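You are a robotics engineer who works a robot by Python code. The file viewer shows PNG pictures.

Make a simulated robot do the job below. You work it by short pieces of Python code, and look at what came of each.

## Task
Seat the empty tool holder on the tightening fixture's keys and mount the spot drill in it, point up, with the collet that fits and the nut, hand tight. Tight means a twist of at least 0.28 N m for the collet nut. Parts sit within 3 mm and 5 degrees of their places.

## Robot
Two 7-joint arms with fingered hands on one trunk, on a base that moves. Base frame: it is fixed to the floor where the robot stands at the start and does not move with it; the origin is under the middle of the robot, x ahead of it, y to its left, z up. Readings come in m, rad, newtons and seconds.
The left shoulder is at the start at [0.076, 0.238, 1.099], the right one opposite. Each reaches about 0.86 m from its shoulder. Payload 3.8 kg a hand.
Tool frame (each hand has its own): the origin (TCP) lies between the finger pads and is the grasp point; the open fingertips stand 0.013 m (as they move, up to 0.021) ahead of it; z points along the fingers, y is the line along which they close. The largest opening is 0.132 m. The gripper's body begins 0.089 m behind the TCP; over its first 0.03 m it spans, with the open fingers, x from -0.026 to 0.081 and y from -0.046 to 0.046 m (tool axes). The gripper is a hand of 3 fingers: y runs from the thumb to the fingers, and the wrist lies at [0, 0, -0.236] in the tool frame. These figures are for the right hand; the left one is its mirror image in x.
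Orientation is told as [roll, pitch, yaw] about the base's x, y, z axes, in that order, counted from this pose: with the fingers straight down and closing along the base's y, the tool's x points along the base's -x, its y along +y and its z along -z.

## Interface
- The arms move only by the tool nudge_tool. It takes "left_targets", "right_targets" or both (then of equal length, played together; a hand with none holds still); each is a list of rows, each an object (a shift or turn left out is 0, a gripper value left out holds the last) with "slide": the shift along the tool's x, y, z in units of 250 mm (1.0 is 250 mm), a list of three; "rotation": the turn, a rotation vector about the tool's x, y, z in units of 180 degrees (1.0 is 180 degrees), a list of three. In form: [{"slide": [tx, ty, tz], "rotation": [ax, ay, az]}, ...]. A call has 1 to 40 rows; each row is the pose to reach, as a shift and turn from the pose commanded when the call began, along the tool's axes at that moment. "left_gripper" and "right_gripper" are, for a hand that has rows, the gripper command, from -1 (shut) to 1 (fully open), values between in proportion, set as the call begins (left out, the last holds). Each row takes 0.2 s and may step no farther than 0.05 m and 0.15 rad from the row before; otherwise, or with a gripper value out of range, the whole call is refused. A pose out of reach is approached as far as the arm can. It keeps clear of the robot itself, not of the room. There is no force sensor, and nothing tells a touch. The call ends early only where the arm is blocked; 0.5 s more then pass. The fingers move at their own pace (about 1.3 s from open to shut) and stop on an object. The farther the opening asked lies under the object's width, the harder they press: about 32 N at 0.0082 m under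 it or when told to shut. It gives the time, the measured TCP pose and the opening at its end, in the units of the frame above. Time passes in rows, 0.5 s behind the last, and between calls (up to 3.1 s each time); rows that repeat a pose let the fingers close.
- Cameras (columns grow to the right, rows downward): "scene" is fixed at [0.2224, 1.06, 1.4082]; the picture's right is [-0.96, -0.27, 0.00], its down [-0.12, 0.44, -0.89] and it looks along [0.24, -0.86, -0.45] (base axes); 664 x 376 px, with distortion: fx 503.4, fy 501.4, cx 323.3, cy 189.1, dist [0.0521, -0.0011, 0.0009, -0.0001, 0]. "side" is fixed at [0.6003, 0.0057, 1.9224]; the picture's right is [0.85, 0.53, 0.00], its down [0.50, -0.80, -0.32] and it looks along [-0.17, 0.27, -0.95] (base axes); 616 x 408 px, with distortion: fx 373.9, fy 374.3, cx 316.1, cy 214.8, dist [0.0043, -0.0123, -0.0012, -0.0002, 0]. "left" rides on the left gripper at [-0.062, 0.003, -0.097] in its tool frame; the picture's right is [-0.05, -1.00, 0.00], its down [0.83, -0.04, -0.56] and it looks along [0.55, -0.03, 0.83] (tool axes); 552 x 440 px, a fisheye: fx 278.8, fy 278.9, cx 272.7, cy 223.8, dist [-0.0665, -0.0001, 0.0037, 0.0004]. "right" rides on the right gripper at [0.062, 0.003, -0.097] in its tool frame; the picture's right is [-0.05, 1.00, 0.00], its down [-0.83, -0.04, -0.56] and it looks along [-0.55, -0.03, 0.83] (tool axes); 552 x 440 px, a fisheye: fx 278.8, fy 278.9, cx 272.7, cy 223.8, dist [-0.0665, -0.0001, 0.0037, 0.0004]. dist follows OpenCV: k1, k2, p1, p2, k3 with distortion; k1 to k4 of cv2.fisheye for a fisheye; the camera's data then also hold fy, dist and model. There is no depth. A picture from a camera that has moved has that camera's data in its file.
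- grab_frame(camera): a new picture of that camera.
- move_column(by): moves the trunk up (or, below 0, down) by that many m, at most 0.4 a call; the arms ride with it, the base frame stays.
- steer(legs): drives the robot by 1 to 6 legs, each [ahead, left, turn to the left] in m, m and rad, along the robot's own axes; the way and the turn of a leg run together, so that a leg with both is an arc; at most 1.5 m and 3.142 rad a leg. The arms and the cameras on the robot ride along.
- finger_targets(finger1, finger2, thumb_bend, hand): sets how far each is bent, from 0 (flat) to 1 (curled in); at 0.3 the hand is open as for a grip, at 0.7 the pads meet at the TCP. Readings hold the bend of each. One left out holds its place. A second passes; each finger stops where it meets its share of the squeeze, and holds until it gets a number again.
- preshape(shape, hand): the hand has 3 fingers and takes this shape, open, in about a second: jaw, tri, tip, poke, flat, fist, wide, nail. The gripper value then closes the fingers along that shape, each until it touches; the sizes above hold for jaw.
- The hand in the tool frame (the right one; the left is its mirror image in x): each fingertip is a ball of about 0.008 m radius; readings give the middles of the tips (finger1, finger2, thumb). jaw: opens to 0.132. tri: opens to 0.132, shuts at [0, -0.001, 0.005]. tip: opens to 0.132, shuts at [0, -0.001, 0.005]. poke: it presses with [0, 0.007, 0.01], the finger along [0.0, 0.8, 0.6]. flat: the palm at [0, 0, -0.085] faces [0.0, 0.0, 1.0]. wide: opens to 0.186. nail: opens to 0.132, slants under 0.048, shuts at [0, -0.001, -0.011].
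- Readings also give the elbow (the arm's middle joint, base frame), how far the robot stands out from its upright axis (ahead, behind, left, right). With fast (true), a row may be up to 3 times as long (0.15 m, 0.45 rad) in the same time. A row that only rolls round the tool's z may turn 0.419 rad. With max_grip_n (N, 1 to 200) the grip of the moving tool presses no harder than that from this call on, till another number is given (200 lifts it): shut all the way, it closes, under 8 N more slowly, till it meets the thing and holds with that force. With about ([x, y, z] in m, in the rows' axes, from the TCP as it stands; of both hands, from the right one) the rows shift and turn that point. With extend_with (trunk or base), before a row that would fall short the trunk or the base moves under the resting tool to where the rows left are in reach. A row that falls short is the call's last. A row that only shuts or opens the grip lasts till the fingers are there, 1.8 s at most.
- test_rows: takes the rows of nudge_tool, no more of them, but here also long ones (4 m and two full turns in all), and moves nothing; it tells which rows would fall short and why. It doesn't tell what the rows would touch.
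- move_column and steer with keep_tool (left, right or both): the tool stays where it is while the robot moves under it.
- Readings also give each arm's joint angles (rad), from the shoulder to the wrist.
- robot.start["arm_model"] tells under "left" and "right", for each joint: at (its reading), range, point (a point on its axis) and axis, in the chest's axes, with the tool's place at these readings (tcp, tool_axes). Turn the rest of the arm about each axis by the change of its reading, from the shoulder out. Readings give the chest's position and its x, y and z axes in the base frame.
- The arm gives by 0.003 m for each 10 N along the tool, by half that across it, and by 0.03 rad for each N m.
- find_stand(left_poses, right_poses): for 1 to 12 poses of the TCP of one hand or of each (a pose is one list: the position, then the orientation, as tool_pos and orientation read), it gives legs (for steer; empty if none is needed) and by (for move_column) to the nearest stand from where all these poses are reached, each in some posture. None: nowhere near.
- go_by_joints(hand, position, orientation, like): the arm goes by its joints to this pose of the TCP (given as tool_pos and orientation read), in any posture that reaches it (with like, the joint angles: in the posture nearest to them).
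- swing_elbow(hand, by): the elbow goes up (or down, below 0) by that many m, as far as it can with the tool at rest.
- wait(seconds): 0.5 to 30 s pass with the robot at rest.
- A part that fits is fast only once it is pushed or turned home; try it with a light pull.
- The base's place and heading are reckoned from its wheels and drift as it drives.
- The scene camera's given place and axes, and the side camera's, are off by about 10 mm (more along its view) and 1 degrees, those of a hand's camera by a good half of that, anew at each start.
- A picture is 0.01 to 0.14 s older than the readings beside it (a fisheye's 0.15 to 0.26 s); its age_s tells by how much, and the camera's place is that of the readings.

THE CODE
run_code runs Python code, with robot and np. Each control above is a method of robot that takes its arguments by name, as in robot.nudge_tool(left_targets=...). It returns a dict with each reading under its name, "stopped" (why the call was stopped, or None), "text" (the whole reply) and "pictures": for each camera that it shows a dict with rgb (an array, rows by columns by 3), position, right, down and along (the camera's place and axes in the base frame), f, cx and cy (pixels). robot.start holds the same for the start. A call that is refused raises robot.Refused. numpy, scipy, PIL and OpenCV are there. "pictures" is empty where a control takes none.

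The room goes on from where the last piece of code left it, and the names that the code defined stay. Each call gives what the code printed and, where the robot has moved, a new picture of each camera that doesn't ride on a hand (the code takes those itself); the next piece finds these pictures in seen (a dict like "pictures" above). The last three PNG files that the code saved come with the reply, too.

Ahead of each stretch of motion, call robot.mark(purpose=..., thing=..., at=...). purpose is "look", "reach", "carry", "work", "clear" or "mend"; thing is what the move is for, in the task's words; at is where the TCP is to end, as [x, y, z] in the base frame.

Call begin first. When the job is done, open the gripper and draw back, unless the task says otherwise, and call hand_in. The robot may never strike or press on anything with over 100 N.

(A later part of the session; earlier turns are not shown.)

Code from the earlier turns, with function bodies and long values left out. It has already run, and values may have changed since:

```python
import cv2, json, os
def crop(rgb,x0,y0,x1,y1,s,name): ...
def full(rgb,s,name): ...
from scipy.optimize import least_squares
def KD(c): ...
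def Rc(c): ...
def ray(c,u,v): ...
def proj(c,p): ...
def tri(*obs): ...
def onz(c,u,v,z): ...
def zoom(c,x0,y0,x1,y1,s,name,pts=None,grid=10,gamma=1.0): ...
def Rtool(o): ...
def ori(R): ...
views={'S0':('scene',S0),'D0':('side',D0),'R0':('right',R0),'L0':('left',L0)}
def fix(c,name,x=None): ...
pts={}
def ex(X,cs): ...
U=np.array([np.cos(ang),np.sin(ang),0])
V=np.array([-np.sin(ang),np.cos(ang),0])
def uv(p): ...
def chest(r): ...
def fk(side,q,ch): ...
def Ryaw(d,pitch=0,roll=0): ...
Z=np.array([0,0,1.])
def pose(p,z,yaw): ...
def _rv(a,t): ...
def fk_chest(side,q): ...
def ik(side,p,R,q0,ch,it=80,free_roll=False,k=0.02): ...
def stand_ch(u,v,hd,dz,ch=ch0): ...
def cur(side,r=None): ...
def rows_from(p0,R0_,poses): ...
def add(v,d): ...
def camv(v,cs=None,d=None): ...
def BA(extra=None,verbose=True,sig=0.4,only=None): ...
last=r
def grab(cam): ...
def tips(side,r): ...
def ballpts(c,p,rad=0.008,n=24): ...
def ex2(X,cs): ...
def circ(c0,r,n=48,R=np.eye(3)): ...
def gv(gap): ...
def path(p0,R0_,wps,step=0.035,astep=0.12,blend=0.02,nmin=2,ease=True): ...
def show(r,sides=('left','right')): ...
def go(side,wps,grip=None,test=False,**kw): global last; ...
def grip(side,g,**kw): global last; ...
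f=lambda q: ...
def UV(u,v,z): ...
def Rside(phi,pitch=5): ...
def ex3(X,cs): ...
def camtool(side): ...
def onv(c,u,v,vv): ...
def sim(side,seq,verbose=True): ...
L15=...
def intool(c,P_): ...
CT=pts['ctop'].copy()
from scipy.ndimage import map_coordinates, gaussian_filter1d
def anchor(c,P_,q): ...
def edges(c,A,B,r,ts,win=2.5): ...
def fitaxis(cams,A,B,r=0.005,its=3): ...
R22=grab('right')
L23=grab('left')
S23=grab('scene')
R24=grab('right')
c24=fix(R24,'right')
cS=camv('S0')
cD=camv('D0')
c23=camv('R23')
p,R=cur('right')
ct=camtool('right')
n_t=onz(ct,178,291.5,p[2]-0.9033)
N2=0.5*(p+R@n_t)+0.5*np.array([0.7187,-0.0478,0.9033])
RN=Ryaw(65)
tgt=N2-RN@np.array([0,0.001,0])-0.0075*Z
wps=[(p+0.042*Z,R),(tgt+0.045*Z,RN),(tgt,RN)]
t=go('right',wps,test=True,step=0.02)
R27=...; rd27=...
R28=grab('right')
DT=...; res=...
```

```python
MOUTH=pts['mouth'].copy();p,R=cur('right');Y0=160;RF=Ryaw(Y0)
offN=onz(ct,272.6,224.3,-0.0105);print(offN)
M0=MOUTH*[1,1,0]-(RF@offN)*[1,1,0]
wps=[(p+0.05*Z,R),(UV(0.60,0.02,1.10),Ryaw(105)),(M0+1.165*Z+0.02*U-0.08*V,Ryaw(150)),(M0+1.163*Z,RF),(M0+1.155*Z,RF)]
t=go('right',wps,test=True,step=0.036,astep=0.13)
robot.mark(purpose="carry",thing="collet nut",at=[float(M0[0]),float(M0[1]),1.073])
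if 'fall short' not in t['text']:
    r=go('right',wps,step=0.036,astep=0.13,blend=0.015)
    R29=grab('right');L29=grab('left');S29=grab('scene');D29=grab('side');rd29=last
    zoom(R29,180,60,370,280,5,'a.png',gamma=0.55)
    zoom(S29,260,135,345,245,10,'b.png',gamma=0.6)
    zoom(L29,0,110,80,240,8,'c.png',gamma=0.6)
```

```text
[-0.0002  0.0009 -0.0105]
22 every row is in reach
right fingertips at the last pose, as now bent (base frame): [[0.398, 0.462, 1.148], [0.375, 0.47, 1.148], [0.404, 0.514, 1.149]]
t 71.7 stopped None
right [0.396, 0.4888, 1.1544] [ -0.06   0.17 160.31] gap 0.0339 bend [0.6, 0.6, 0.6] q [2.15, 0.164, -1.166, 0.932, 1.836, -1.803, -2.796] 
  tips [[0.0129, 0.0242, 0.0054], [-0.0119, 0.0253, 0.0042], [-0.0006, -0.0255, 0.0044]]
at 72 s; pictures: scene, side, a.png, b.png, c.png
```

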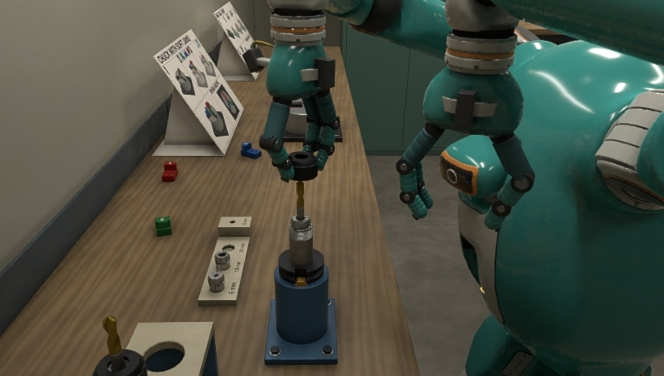

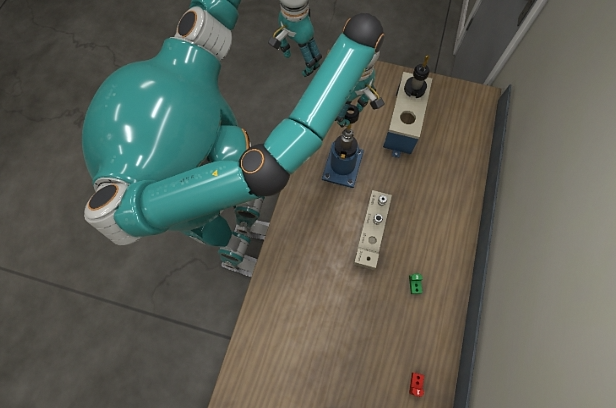

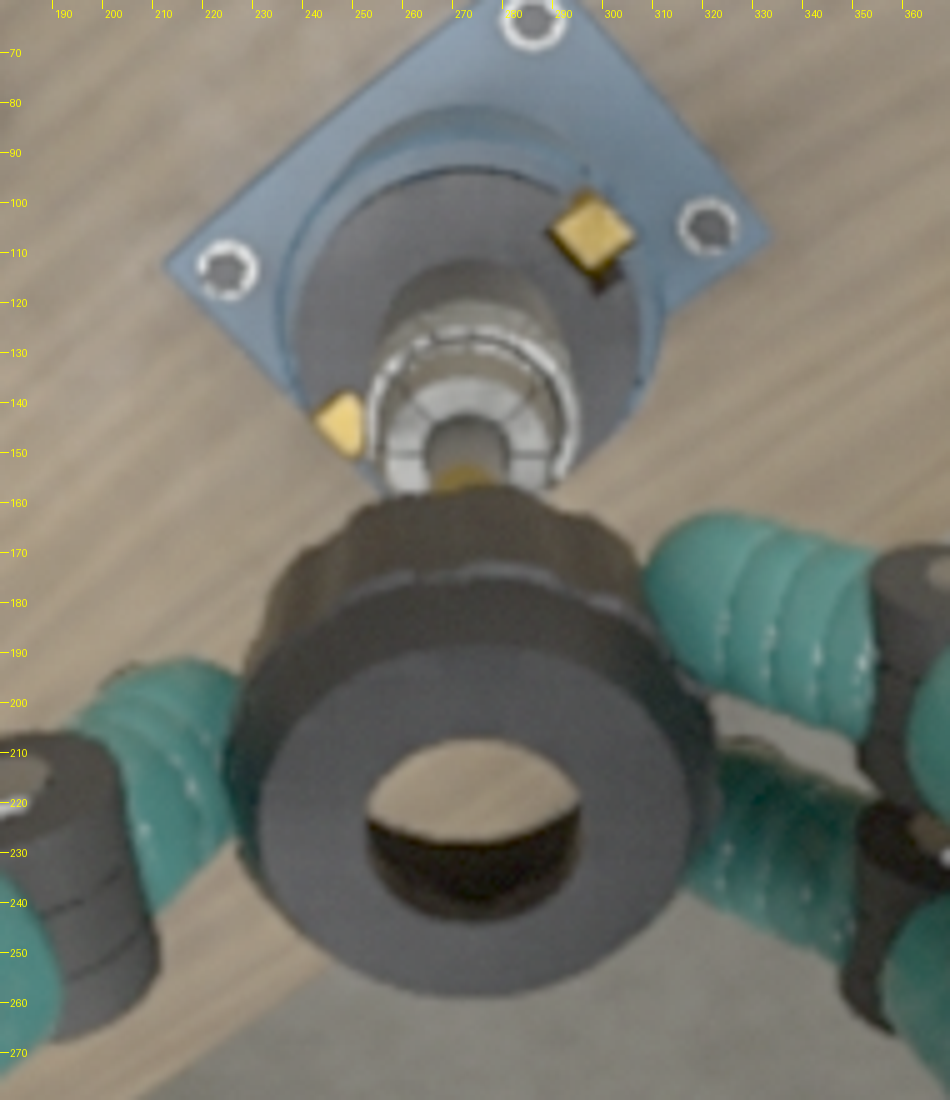

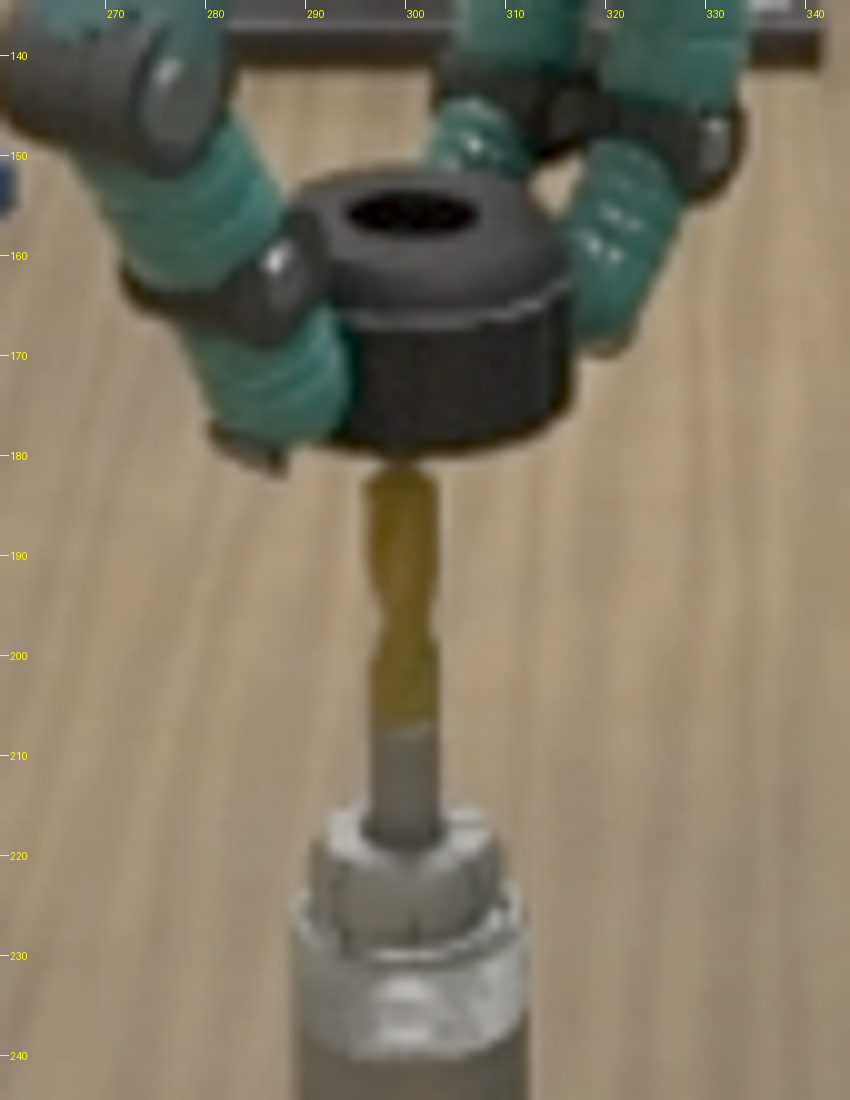

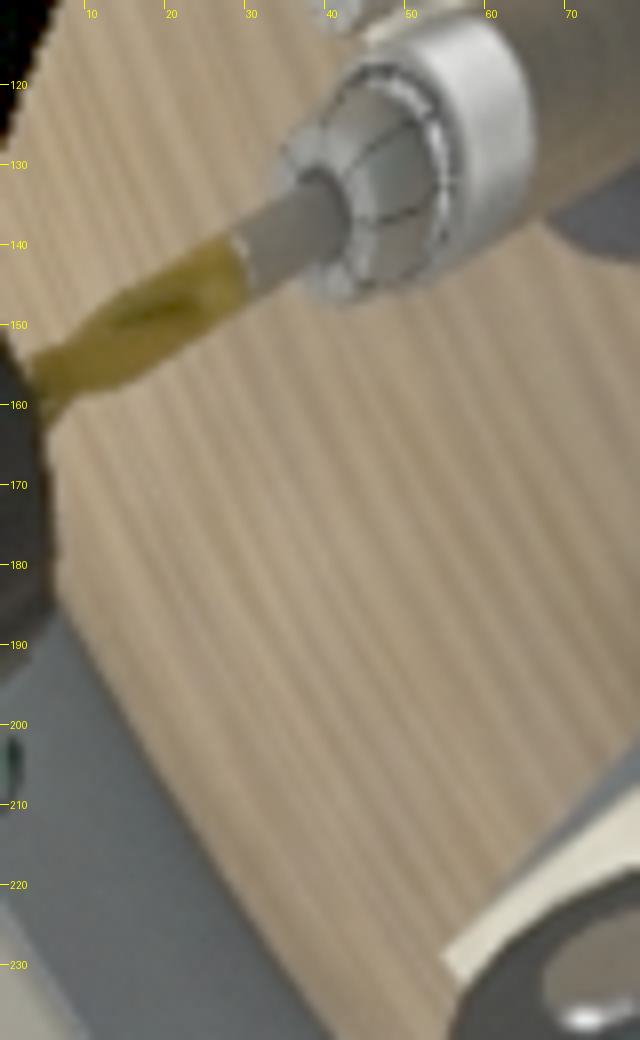

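```python
def cedges(c,C0,Rn,r,angs,win=3.0,sign=0):
    g=(c['rgb'].astype(float)/255).mean(2)**0.5;out=[]
    for a in angs:
        e=lambda t:C0+r*(np.cos(t)*Rn[:,0]+np.sin(t)*Rn[:,1])
        q=proj(c,e(a));tg=proj(c,e(a+0.01))-q;tg/=np.linalg.norm(tg);nn=np.array([-tg[1],tg[0]])
        if nn@(q-proj(c,C0))<0:nn=-nn
        u=np.arange(-win-2,win+2.01,0.1);xy=q+u[:,None]*nn
        pr=np.mean([map_coordinates(g,[xy[:,1]+k*tg[1],xy[:,0]+k*tg[0]],order=1,mode='nearest') for k in(-1,0,1)],0)
        gr=gaussian_filter1d(pr,7,order=1);gr=np.abs(gr) if sign==0 else sign*gr;gr[np.abs(u)>win]=-1;out.append(xy[gr.argmax()])
    return np.array(out)
def cres(c,C0,Rn,r,E):
    res=[]
    for q in E:
        d=ray(c,*q);o=c['position'];P_=o+d*((C0-o)@Rn[:,2])/(d@Rn[:,2]);res.append(np.linalg.norm(P_-C0)-r)
    return np.array(res)
rad=np.radians
# (depth under the top face, radius, angles from tool +x, edge sign)
NM=[[0,0.0085,rad(np.arange(0,360,15)),0],[0.024,0.0205,rad(np.arange(-40,41,5)),1],[0.024,0.0168,rad(np.arange(160,201,5)),-1],[0,0.0176,rad(np.arange(130,231,10)),1]]
def fitnut(im,x0,flatR=None,its=4):
    c=dict(ct);c['rgb']=im['rgb'];x=np.array(x0,float)
    def pose(x): return x[:3],_rv(np.array([1.,0,0]),x[3])@_rv(np.array([0,1.,0]),x[4])
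    for _ in range(its):
        C0,Rn=pose(x);E=[cedges(c,C0+dz*Rn[:,2],Rn,r_,an,sign=sg) for dz,r_,an,sg in NM]
        def f(x):
            C0,Rn=pose(x);return np.concatenate([cres(c,C0+m[0]*Rn[:,2],Rn,m[1],e) for m,e in zip(NM,E)])*1e3
        if flatR is not None:
            s=least_squares(lambda y:f(np.r_[y,x0[2:]])[:24],x[:2],x_scale=1e-3,loss='soft_l1',f_scale=.1);x[:2]=s.x
            C0,Rn=pose(x)
            for m,e in zip(NM,E): m[1]+=np.median(cres(c,C0+m[0]*Rn[:,2],Rn,m[1],e))
        else:
            s=least_squares(f,x,x_scale=[1e-3]*3+[.02]*2,loss='soft_l1',f_scale=.15);x=s.x
    return x,np.abs(f(x)).mean(),np.vstack(E)
p27,R27_=cur('right',rd27);zt_=R27_.T@(-Z)
x,e,E=fitnut(R27,[0,0.001,-0.0077,-zt_[1],zt_[0]],flatR=True);print(x,e,[m[1] for m in NM]);zoom(R27,215,140,330,265,7,'a.png',gamma=0.5,pts=E)
for im in (R28,R29):
    xN,e,E=fitnut(im,[-0.0003,0.0013,-0.0107,0,0]);print(xN[:3]*1000,np.degrees(xN[3:]),e)
zoom(R29,215,140,330,265,7,'b.png',gamma=0.5,pts=E)
views['R29']=('right',R29)
add('R29',{'keyA':(298,106.2),'b10':(286.3,64),'b00':(321.4,105.2),'b11':(225,114),'ctop':(273.2,150.4)})
BA(ex3,only=['keyA','ctop','mouth','b10','b00','b11'])
ct=camtool('right');c=camv('R29');MOUTH=pts['mouth'].copy();p,R=cur('right')
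print('mouth in tool',intool(c,MOUTH),R.T@(MOUTH-p),'up',intool(c,MOUTH+0.1*Z))
zoom(R29,240,105,310,170,12,'c.png',gamma=0.6,pts=proj(c,circ(MOUTH,0.0145)))
```

```text
[ 0.0007  0.0011 -0.0077  0.007   0.002 ] 0.11765762396734313 [np.float64(0.008409791337899701), np.float64(0.020056036056727167), np.float64(0.016559118545783867), np.float64(0.016569490003109238)]
[  0.3299   1.0168 -12.004 ] [0.5776 0.0077] 0.1122756864224671
[ -0.0855   1.5825 -12.3215] [ 0.8788 -0.6139] 0.1634779849645038
keyA [0.4041 0.4583 0.9964] [0.3 0.4 0.6] {'S0': (0.3, -0.1), 'D0': (-0.1, -0.2), 'R0': (0.1, 0.3), 'R1': (-0.1, 0.0), 'L1': (-0.1, -0.1), 'L5': (-0.2, -0.0), 'L6': (-0.2, 0.1), 'R8': (-0.4, -0.0), 'R29': (0.2, 0.2)}
b00 [0.3764 0.4266 0.8956] [0.4 0.4 0.6] {'D0': (-0.1, -0.0), 'R0': (-0.1, 0.3), 'L0': (-0.2, -0.3), 'R1': (0.2, -0.0), 'L1': (-0.1, 0.2), 'L6': (0.1, -0.2), 'L8': (-0.1, -0.1), 'R8': (0.1, -0.0), 'R15': (-0.1, -0.2), 'R29': (0.0, 0.2)}
b10 [0.4451 0.4472 0.8956] [0.4 0.4 0.6] {'D0': (0.4, 0.1), 'R0': (0.1, 0.3), 'R1': (0.2, 0.1), 'L2': (-0.1, 0.0), 'L3': (0.1, 0.2), 'L5': (-0.0, -0.1), 'L6': (0.3, 0.0), 'R8': (0.0, 0.0), 'R15': (-0.0, 0.1), 'R16': (0.2, 0.2), 'R29': (0.1, 0.0)}
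b11 [0.4153 0.5465 0.8953] [0.4 0.4 0.7] {'L1': (0.3, 0.0), 'S0': (-0.0, 0.5), 'L2': (0.1, 0.3), 'L3': (0.1, 0.5), 'L5': (-0.1, -0.0), 'L8': (0.1, 0.3), 'R12': (0.2, 0.3), 'R15': (0.1, 0.4), 'R29': (-0.2, -0.2)}
mouth [0.3957 0.4877 1.0625] [0.5 0.5 0.7] {'S0': (-0.2, -0.0), 'D0': (-0.1, -0.1), 'L8': (-0.0, -0.1), 'R8': (0.1, -0.1)}
ctop [0.3962 0.4874 1.0752] [0.4 0.4 0.7] {'L15': (0.0, -0.1), 'S0': (0.2, -0.4), 'R14': (-0.0, -0.1), 'R29': (-0.1, -0.2)}
scene [ 0.0129 -0.0038  0.0224  0.0119  0.0113 -0.006 ] [0.001  0.0011 0.0012 0.0013 0.0012 0.0018]
side [ 0.0029  0.002   0.001   0.0013 -0.0006  0.0008] [0.004  0.0045 0.0019 0.0041 0.0038 0.0017]
left [ 0.0069  0.0022 -0.0032 -0.002   0.0004  0.0002] [0.0006 0.0006 0.0007 0.0017 0.0015 0.0014]
right [ 0.001   0.0041 -0.0023  0.005  -0.0009  0.0101] [0.0004 0.0004 0.0006 0.0015 0.0013 0.0015]
R0 [ 0.0005  0.0027  0.0008  0.0049  0.     -0.004 ]
L0 [ 0.001   0.0015  0.0001  0.0012  0.002  -0.0004]
R1 [-0.      0.0003  0.0005  0.0005 -0.0006 -0.0001]
L1 [ 0.0002 -0.0002 -0.0001  0.0008  0.0007  0.0004]
L2 [ 0.0004 -0.0005  0.0002  0.0011 -0.001  -0.001 ]
L3 [-0.0007  0.0012 -0.0007 -0.0027 -0.0002  0.0002]
L5 [-0.0005  0.0001  0.0003 -0.0003 -0.0015 -0.0005]
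L6 [-0.0002 -0.0004  0.0001  0.0009 -0.0006  0.0015]
R9 [ 0.     -0.0001  0.0004  0.0007  0.0002  0.0002]
L8 [ 0.0006  0.0005 -0.0002 -0.0007  0.0013 -0.0017]
R8 [-0.0002 -0.0003 -0.      0.001  -0.0006 -0.0003]
R10 [ 0.0007  0.001  -0.0013 -0.0011  0.0004  0.0002]
R12 [-0.0005 -0.0001  0.0004 -0.0001 -0.0007  0.0002]
R15 [ 0.0003 -0.001   0.0001 -0.0026 -0.0004 -0.0016]
L15 [ 0.0003 -0.0003  0.0002  0.0002  0.0012  0.0011]
R14 [ 0.0007 -0.      0.0003 -0.0004  0.001   0.0005]
R16 [-0.001   0.0013 -0.0002  0.0017  0.0004  0.001 ]
R23 [ 0.0001 -0.0002 -0.      0.0002  0.0001  0.    ]
R29 [ 0.0001 -0.0001 -0.0001 -0.0002  0.0001  0.001 ]
mouth in tool [0.0003 0.0016 0.091 ] [-0.0002  0.0012  0.0919] up [ 0.0005  0.0016 -0.009 ]
at 72 s; pictures: a.png, b.png, c.png
```

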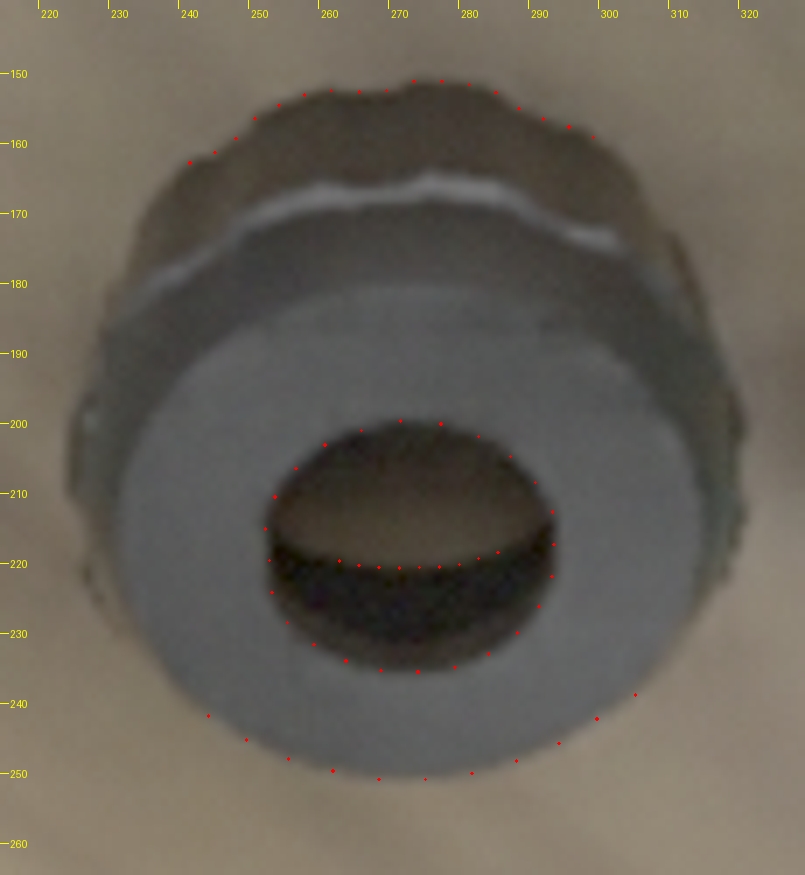

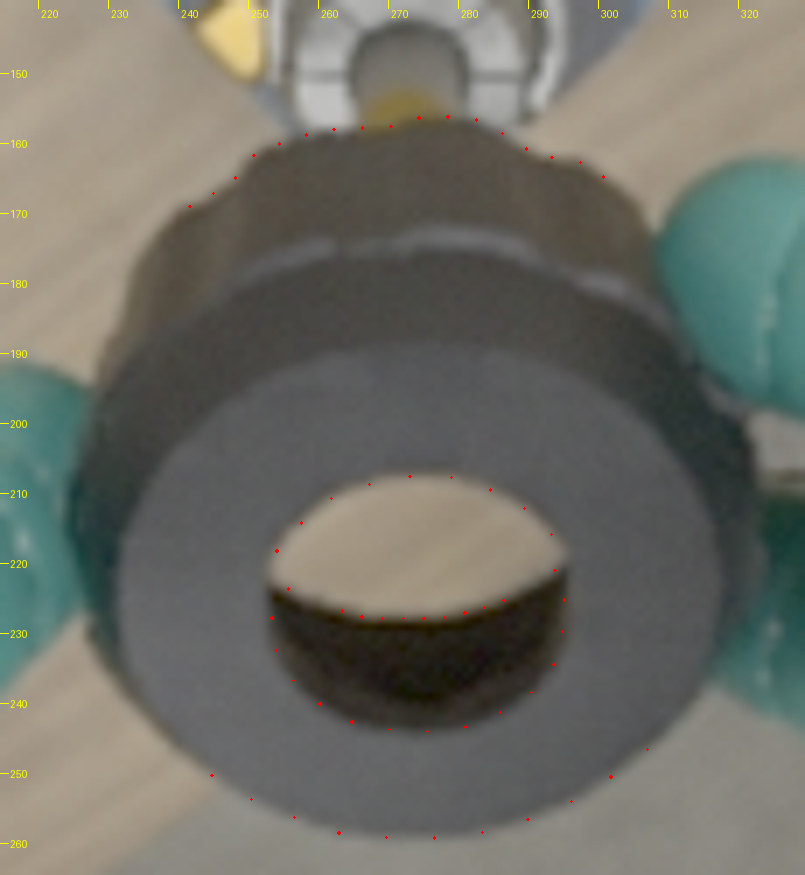

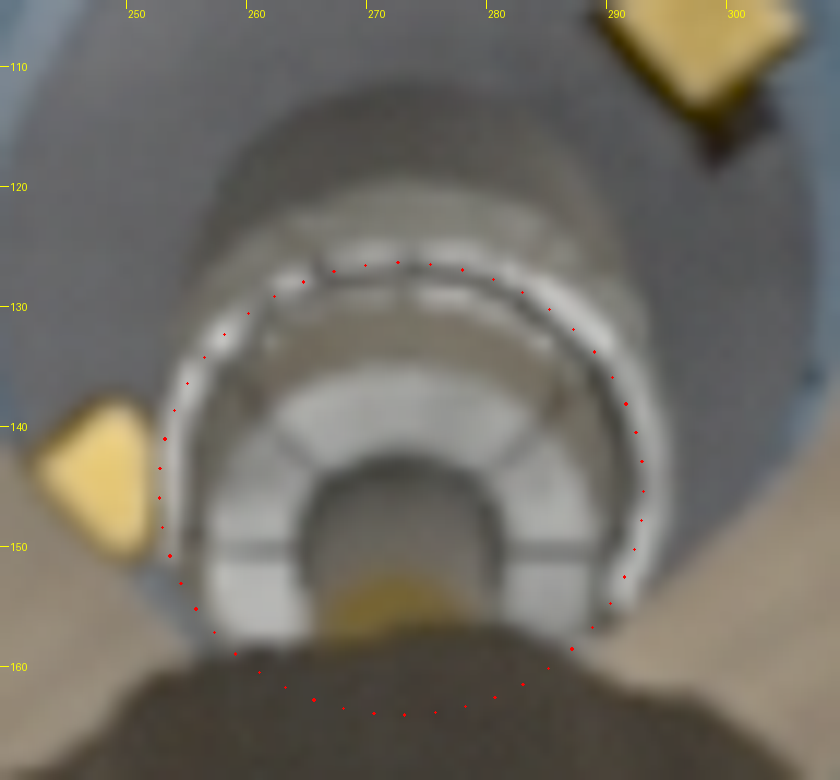

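```python
p,R=cur('right');d=R@np.array([0.0006,0.0006,0])
r=go('right',[(p+d-0.008*Z,R),(p+d-0.0765*Z,R)],step=0.011,blend=0.002)
R30=grab('right');L30=grab('left');S30=grab('scene');rd30=last
zoom(R30,190,80,360,290,5,'a.png',gamma=0.55)
zoom(S30,260,165,345,265,11,'b.png',gamma=0.6)
zoom(L30,0,90,100,190,10,'c.png',gamma=0.6)
```

```text
t 73.8 stopped None
right [0.3965, 0.4886, 1.077] [  0.     0.23 160.2 ] gap 0.0339 bend [0.6, 0.6, 0.6] q [2.018, 0.182, -1.227, 1.1, 1.773, -1.681, -2.717] 
  tips [[0.0129, 0.0242, 0.0054], [-0.0119, 0.0253, 0.0042], [-0.0006, -0.0255, 0.0044]]
at 74 s; pictures: scene, side, a.png, b.png, c.png
```

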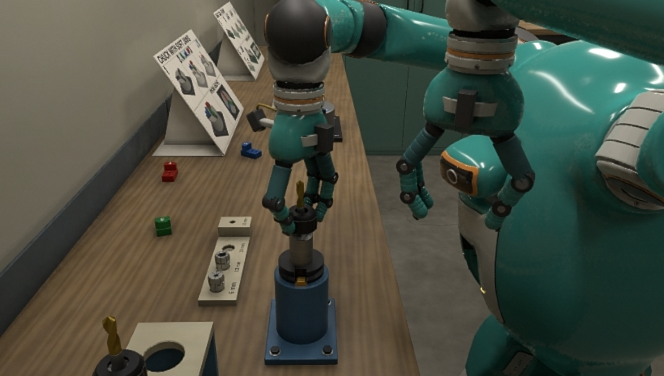

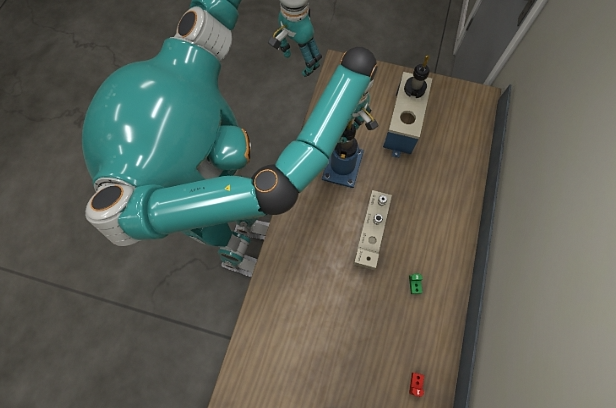

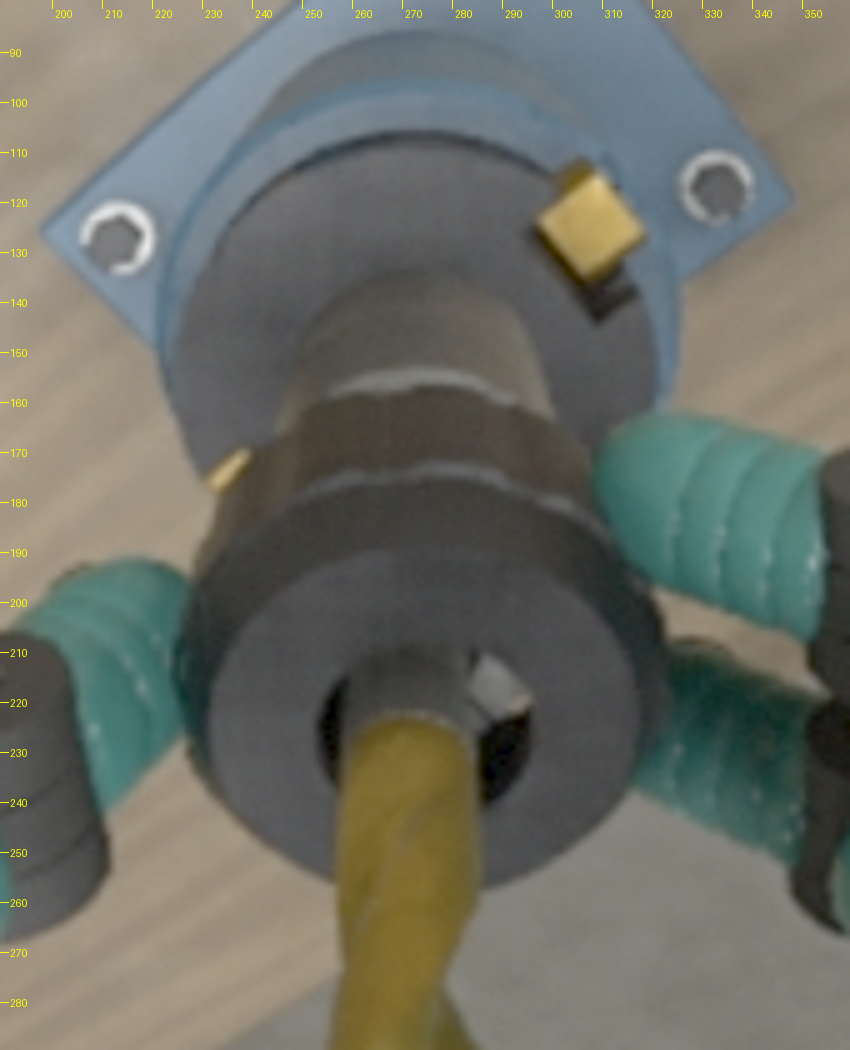

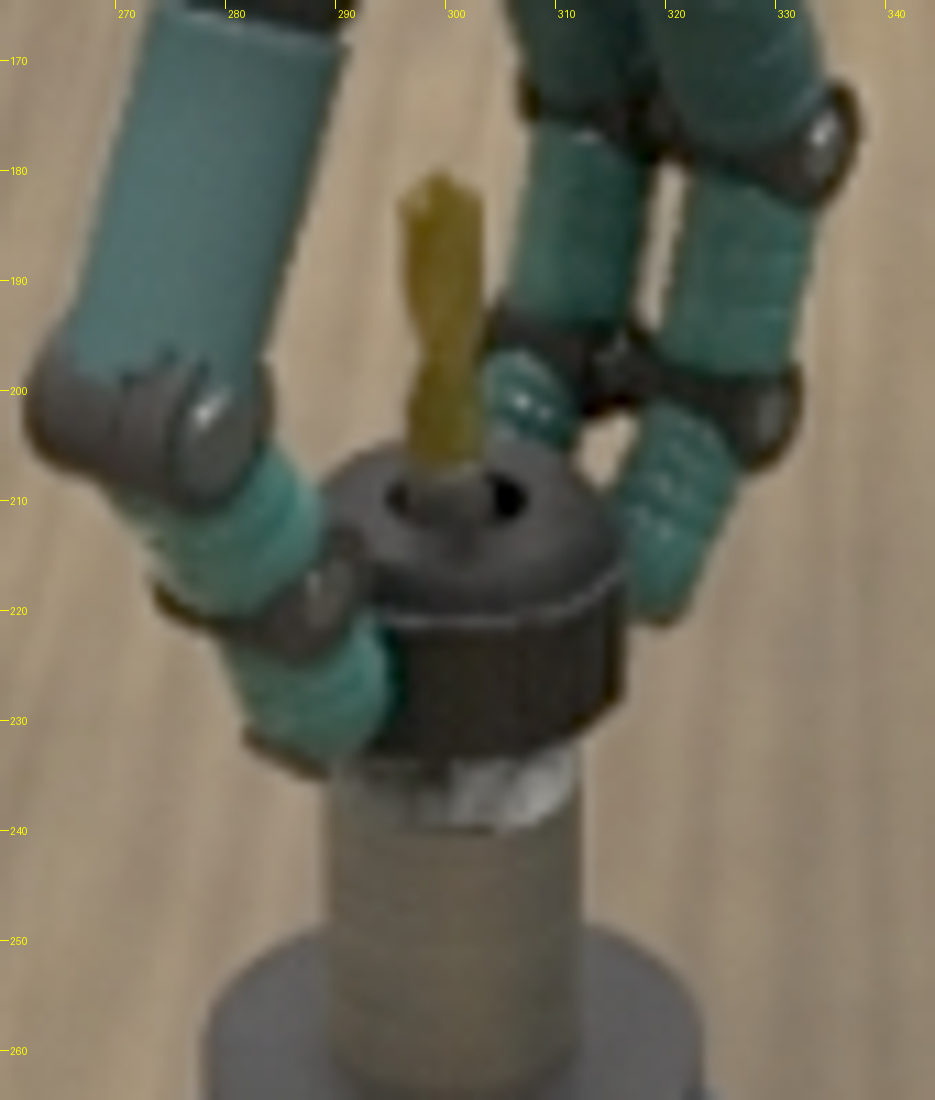

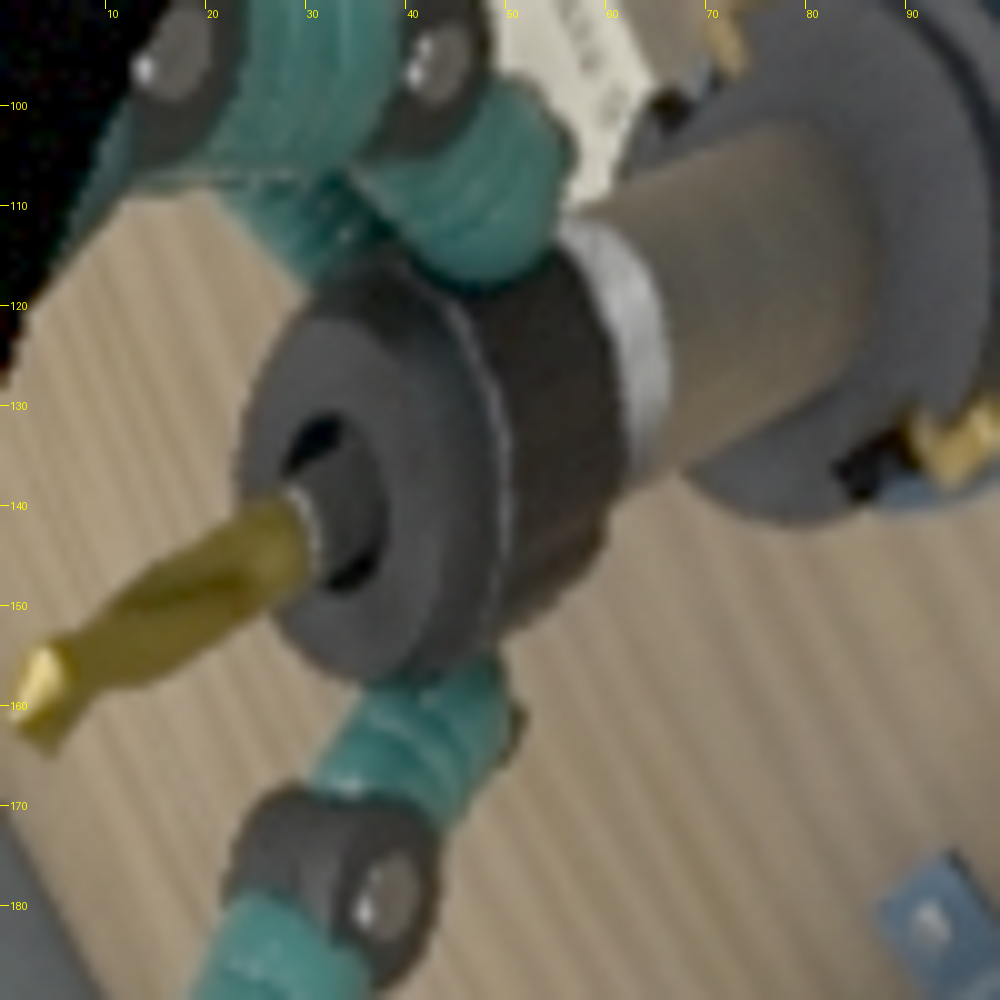

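```python
views['R30']=('right',R30)
add('R30',{'keyA':(308.2,125),'b00':(333,117.8),'b11':(212.7,127.7)})
BA(ex3,only=['keyA','b00','b11','mouth'])
ct=camtool('right');c=camv('R30');MOUTH=pts['mouth'].copy();p,R=cur('right');CT=pts['ctop'].copy()
print('mouth in tool',intool(c,MOUTH),R.T@(MOUTH-p))
def leftcam(Lx,ref=L15):
    # the left hand stands still: line its picture up with an earlier one on the fixture's plate
    a=cv2.cvtColor(ref['rgb'],cv2.COLOR_RGB2GRAY).astype(np.float32)[35:150,85:180];b=cv2.cvtColor(Lx['rgb'],cv2.COLOR_RGB2GRAY).astype(np.float32)[35:150,85:180]
    W=np.eye(2,3,dtype=np.float32);_,W=cv2.findTransformECC(a,b,W,cv2.MOTION_TRANSLATION)
    d=dict(camv('L15'));d['rgb']=Lx['rgb'];d['cx']+=W[0,2];d['cy']+=W[1,2];return d,W[:,2]
cL,sh=leftcam(L30);cS=dict(camv('S0'));cS['rgb']=S30['rgb'];print(sh)
NT,res=tri((cL,(32.8,139.9)),(cS,(301.1,210.1)));print('nut top vs mouth',uv(NT-MOUTH)*1000,res,'in tool axes',R.T@(NT-MOUTH)*1000)
Mm=np.vstack([circ(MOUTH+0.0268*Z,0.0084,24),circ(MOUTH+0.0268*Z,0.0168),circ(MOUTH+0.0028*Z,0.0205),circ(MOUTH-0.0125*Z,0.0157)])
zoom(L30,10,95,90,175,12,'a.png',gamma=0.6,pts=proj(cL,Mm));zoom(S30,275,195,325,250,18,'b.png',gamma=0.6,pts=proj(cS,Mm));zoom(R30,215,125,330,265,7,'c.png',gamma=0.55,pts=proj(c,Mm))
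```

```text
keyA [0.4039 0.4583 0.9964] [0.3 0.3 0.6] {'S0': (0.3, -0.1), 'D0': (-0.1, -0.1), 'R0': (0.1, 0.2), 'R1': (-0.1, 0.0), 'L1': (-0.1, -0.1), 'L5': (-0.2, 0.0), 'L6': (-0.2, 0.1), 'R8': (-0.4, -0.0), 'R29': (0.2, 0.2), 'R30': (-0.2, -0.0)}
b00 [0.3763 0.4268 0.8956] [0.4 0.4 0.6] {'D0': (-0.1, -0.1), 'R0': (-0.1, 0.2), 'L0': (-0.2, -0.3), 'R1': (0.2, -0.0), 'L1': (-0.2, 0.2), 'L6': (0.1, -0.1), 'L8': (-0.1, -0.1), 'R8': (0.1, -0.0), 'R15': (-0.1, -0.2), 'R29': (-0.0, 0.2), 'R30': (0.3, -0.2)}
b11 [0.4153 0.5466 0.8954] [0.4 0.4 0.7] {'L1': (0.3, 0.0), 'S0': (-0.1, 0.5), 'L2': (0.1, 0.2), 'L3': (0.1, 0.5), 'L5': (-0.1, -0.1), 'L8': (0.1, 0.3), 'R12': (0.2, 0.3), 'R15': (0.1, 0.4), 'R29': (-0.2, -0.2), 'R30': (0.0, 0.1)}
mouth [0.3956 0.4878 1.0625] [0.5 0.5 0.7] {'S0': (-0.2, -0.0), 'D0': (-0.1, -0.1), 'L8': (-0.0, -0.1), 'R8': (0.1, -0.1)}
scene [ 0.0129 -0.0039  0.0222  0.0117  0.0114 -0.0059] [0.001  0.0011 0.0012 0.0013 0.0012 0.0018]
side [ 0.0029  0.002   0.0009  0.0014 -0.0006  0.0009] [0.004  0.0045 0.0019 0.0041 0.0038 0.0017]
left [ 0.007   0.0022 -0.0032 -0.0021  0.0001  0.0002] [0.0006 0.0006 0.0007 0.0017 0.0015 0.0014]
right [ 0.0009  0.0041 -0.0024  0.0051 -0.0004  0.0102] [0.0004 0.0004 0.0006 0.0014 0.0013 0.0015]
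R0 [ 0.0006  0.0026  0.0008  0.0048 -0.0005 -0.0039]
L0 [ 0.0008  0.0014  0.0001  0.0009  0.002  -0.0003]
R1 [-0.      0.0003  0.0005  0.0004 -0.0007  0.    ]
L1 [ 0.0002 -0.0003 -0.0002  0.001   0.0006  0.0003]
L2 [ 0.0003 -0.0005  0.0002  0.0012 -0.001  -0.001 ]
L3 [-0.0007  0.0012 -0.0007 -0.0027 -0.0002  0.0002]
L5 [-0.0006  0.0001  0.0003 -0.0003 -0.0015 -0.0004]
L6 [-0.0001 -0.0004  0.0001  0.0007 -0.0006  0.0015]
R9 [-0.     -0.0001  0.0004  0.0006  0.0001  0.0003]
L8 [ 0.0007  0.0005 -0.0001 -0.0008  0.0014 -0.0016]
R8 [-0.0002 -0.0003 -0.      0.0009 -0.0006 -0.0003]
R10 [ 0.0006  0.001  -0.0013 -0.0011  0.0003  0.0003]
R12 [-0.0005 -0.      0.0004 -0.0002 -0.0009  0.0002]
R15 [ 0.0003 -0.001   0.0001 -0.0026 -0.0005 -0.0016]
L15 [ 0.0003 -0.0003  0.0003  0.0002  0.0013  0.0011]
R14 [ 0.0007 -0.      0.0003 -0.0004  0.001   0.0005]
R16 [-0.001   0.0013 -0.0002  0.0017  0.0002  0.0009]
R23 [ 0.0001 -0.0002 -0.      0.0002  0.0001  0.    ]
R29 [ 0.0001  0.      0.     -0.0005 -0.0001  0.001 ]
R30 [ 0.0001 -0.0004 -0.0002  0.0009  0.0011 -0.0002]
mouth in tool [-0.0001  0.001   0.0139] [-0.0006  0.0011  0.0145]
[-0.3399 -0.3651]
nut top vs mouth [-0.9218  0.5061 23.9254] [array([ 0.3, -0.1]), array([-0.1, -0.2])] in tool axes [ -0.9468   0.1378 -23.9294]
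at 74 s; pictures: a.png, b.png, c.png
```

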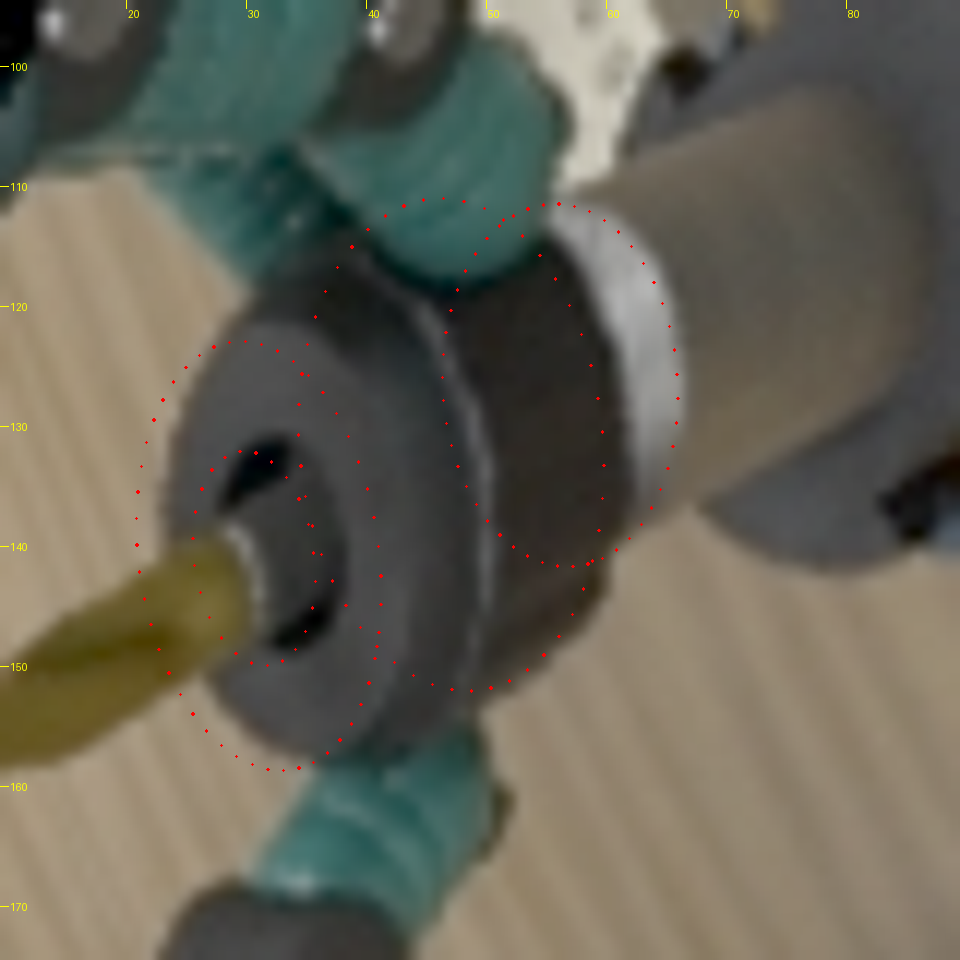

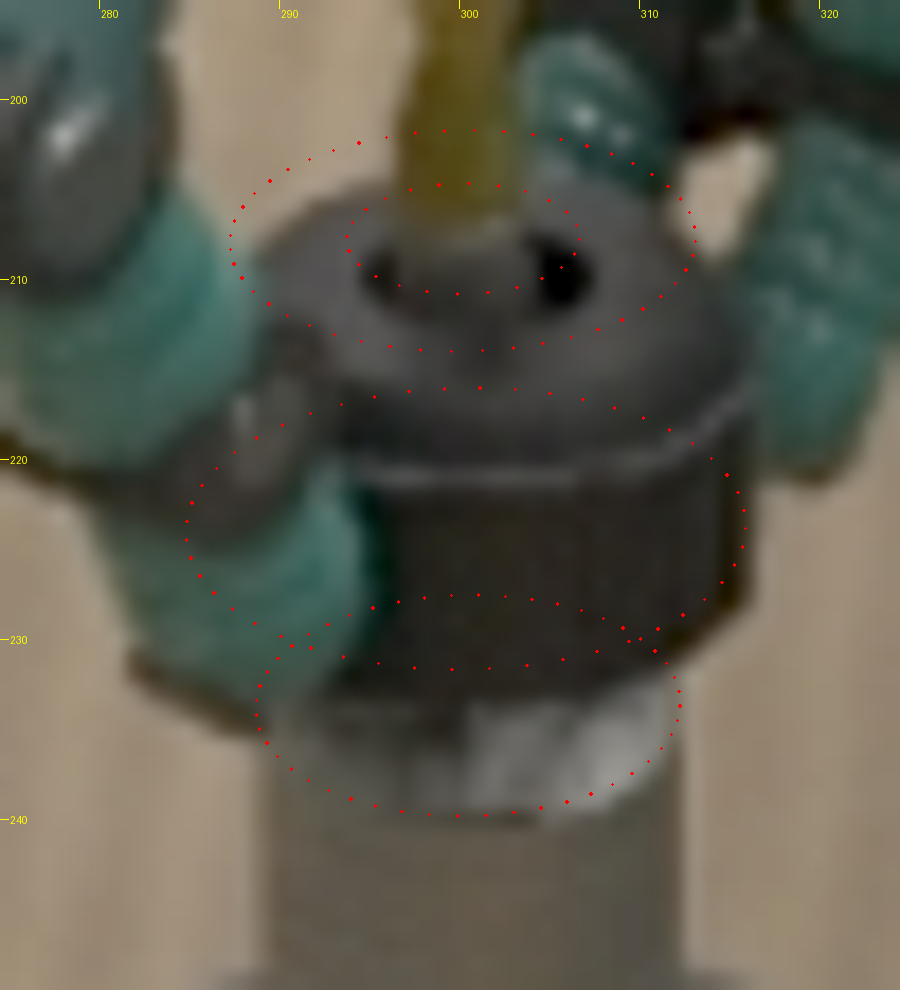

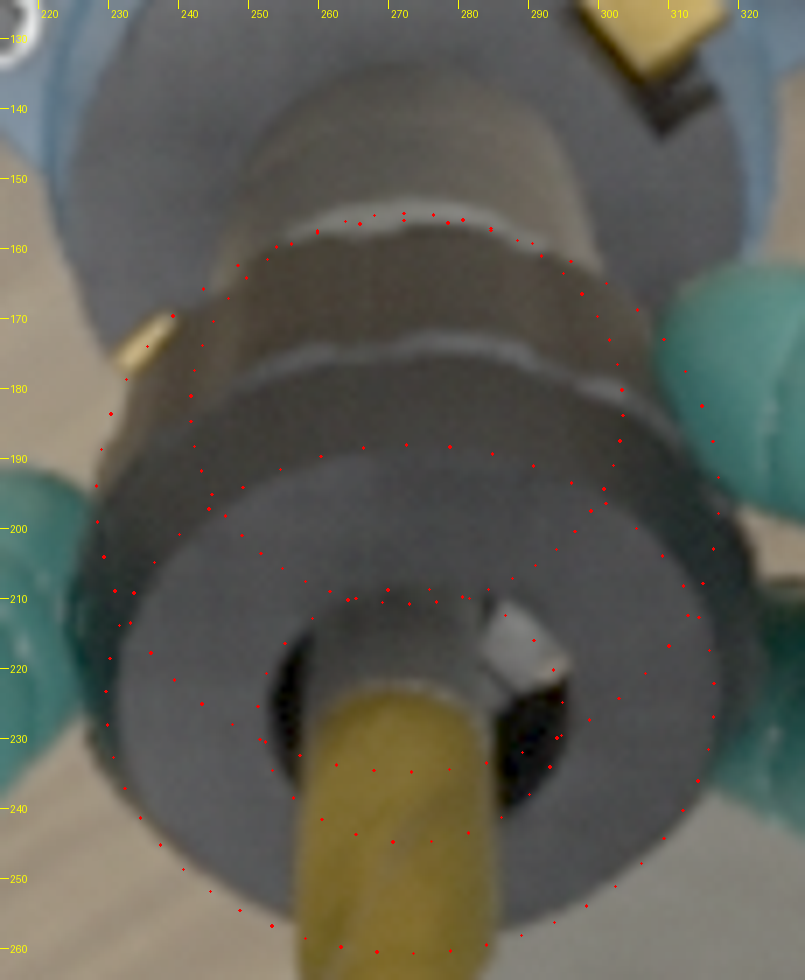

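```python
p,R=cur('right');d=R@np.array([0.0011,-0.0003,0])
r=go('right',[(p+d-0.0003*Z,R),(p+d-0.0045*Z,R)],step=0.002,blend=0.0003)
def look(name='a'):
    global Rx,Lx,Sx,cL,cS
    Rx=grab('right');Lx=grab('left');Sx=grab('scene');cL,sh=leftcam(Lx);cS=dict(camv('S0'));cS['rgb']=Sx['rgb']
    zoom(Lx,10,95,90,175,12,'a.png',gamma=0.6);zoom(Sx,275,195,325,250,18,'b.png',gamma=0.6);zoom(Rx,205,100,345,280,6,'c.png',gamma=0.55);print('left shift',sh)
look();R31,L31,S31=Rx,Lx,Sx;rd31=last
```

```text
t 74.9 stopped None
right [0.3958, 0.4866, 1.0726] [  0.11   0.23 160.2 ] gap 0.034 bend [0.6, 0.6, 0.6] q [2.011, 0.18, -1.23, 1.098, 1.768, -1.679, -2.719] 
  tips [[0.0129, 0.0242, 0.0054], [-0.0119, 0.0253, 0.0042], [-0.0006, -0.0255, 0.0044]]
left shift [-0.321  -0.2746]
at 75 s; pictures: scene, side, a.png, b.png, c.png
```

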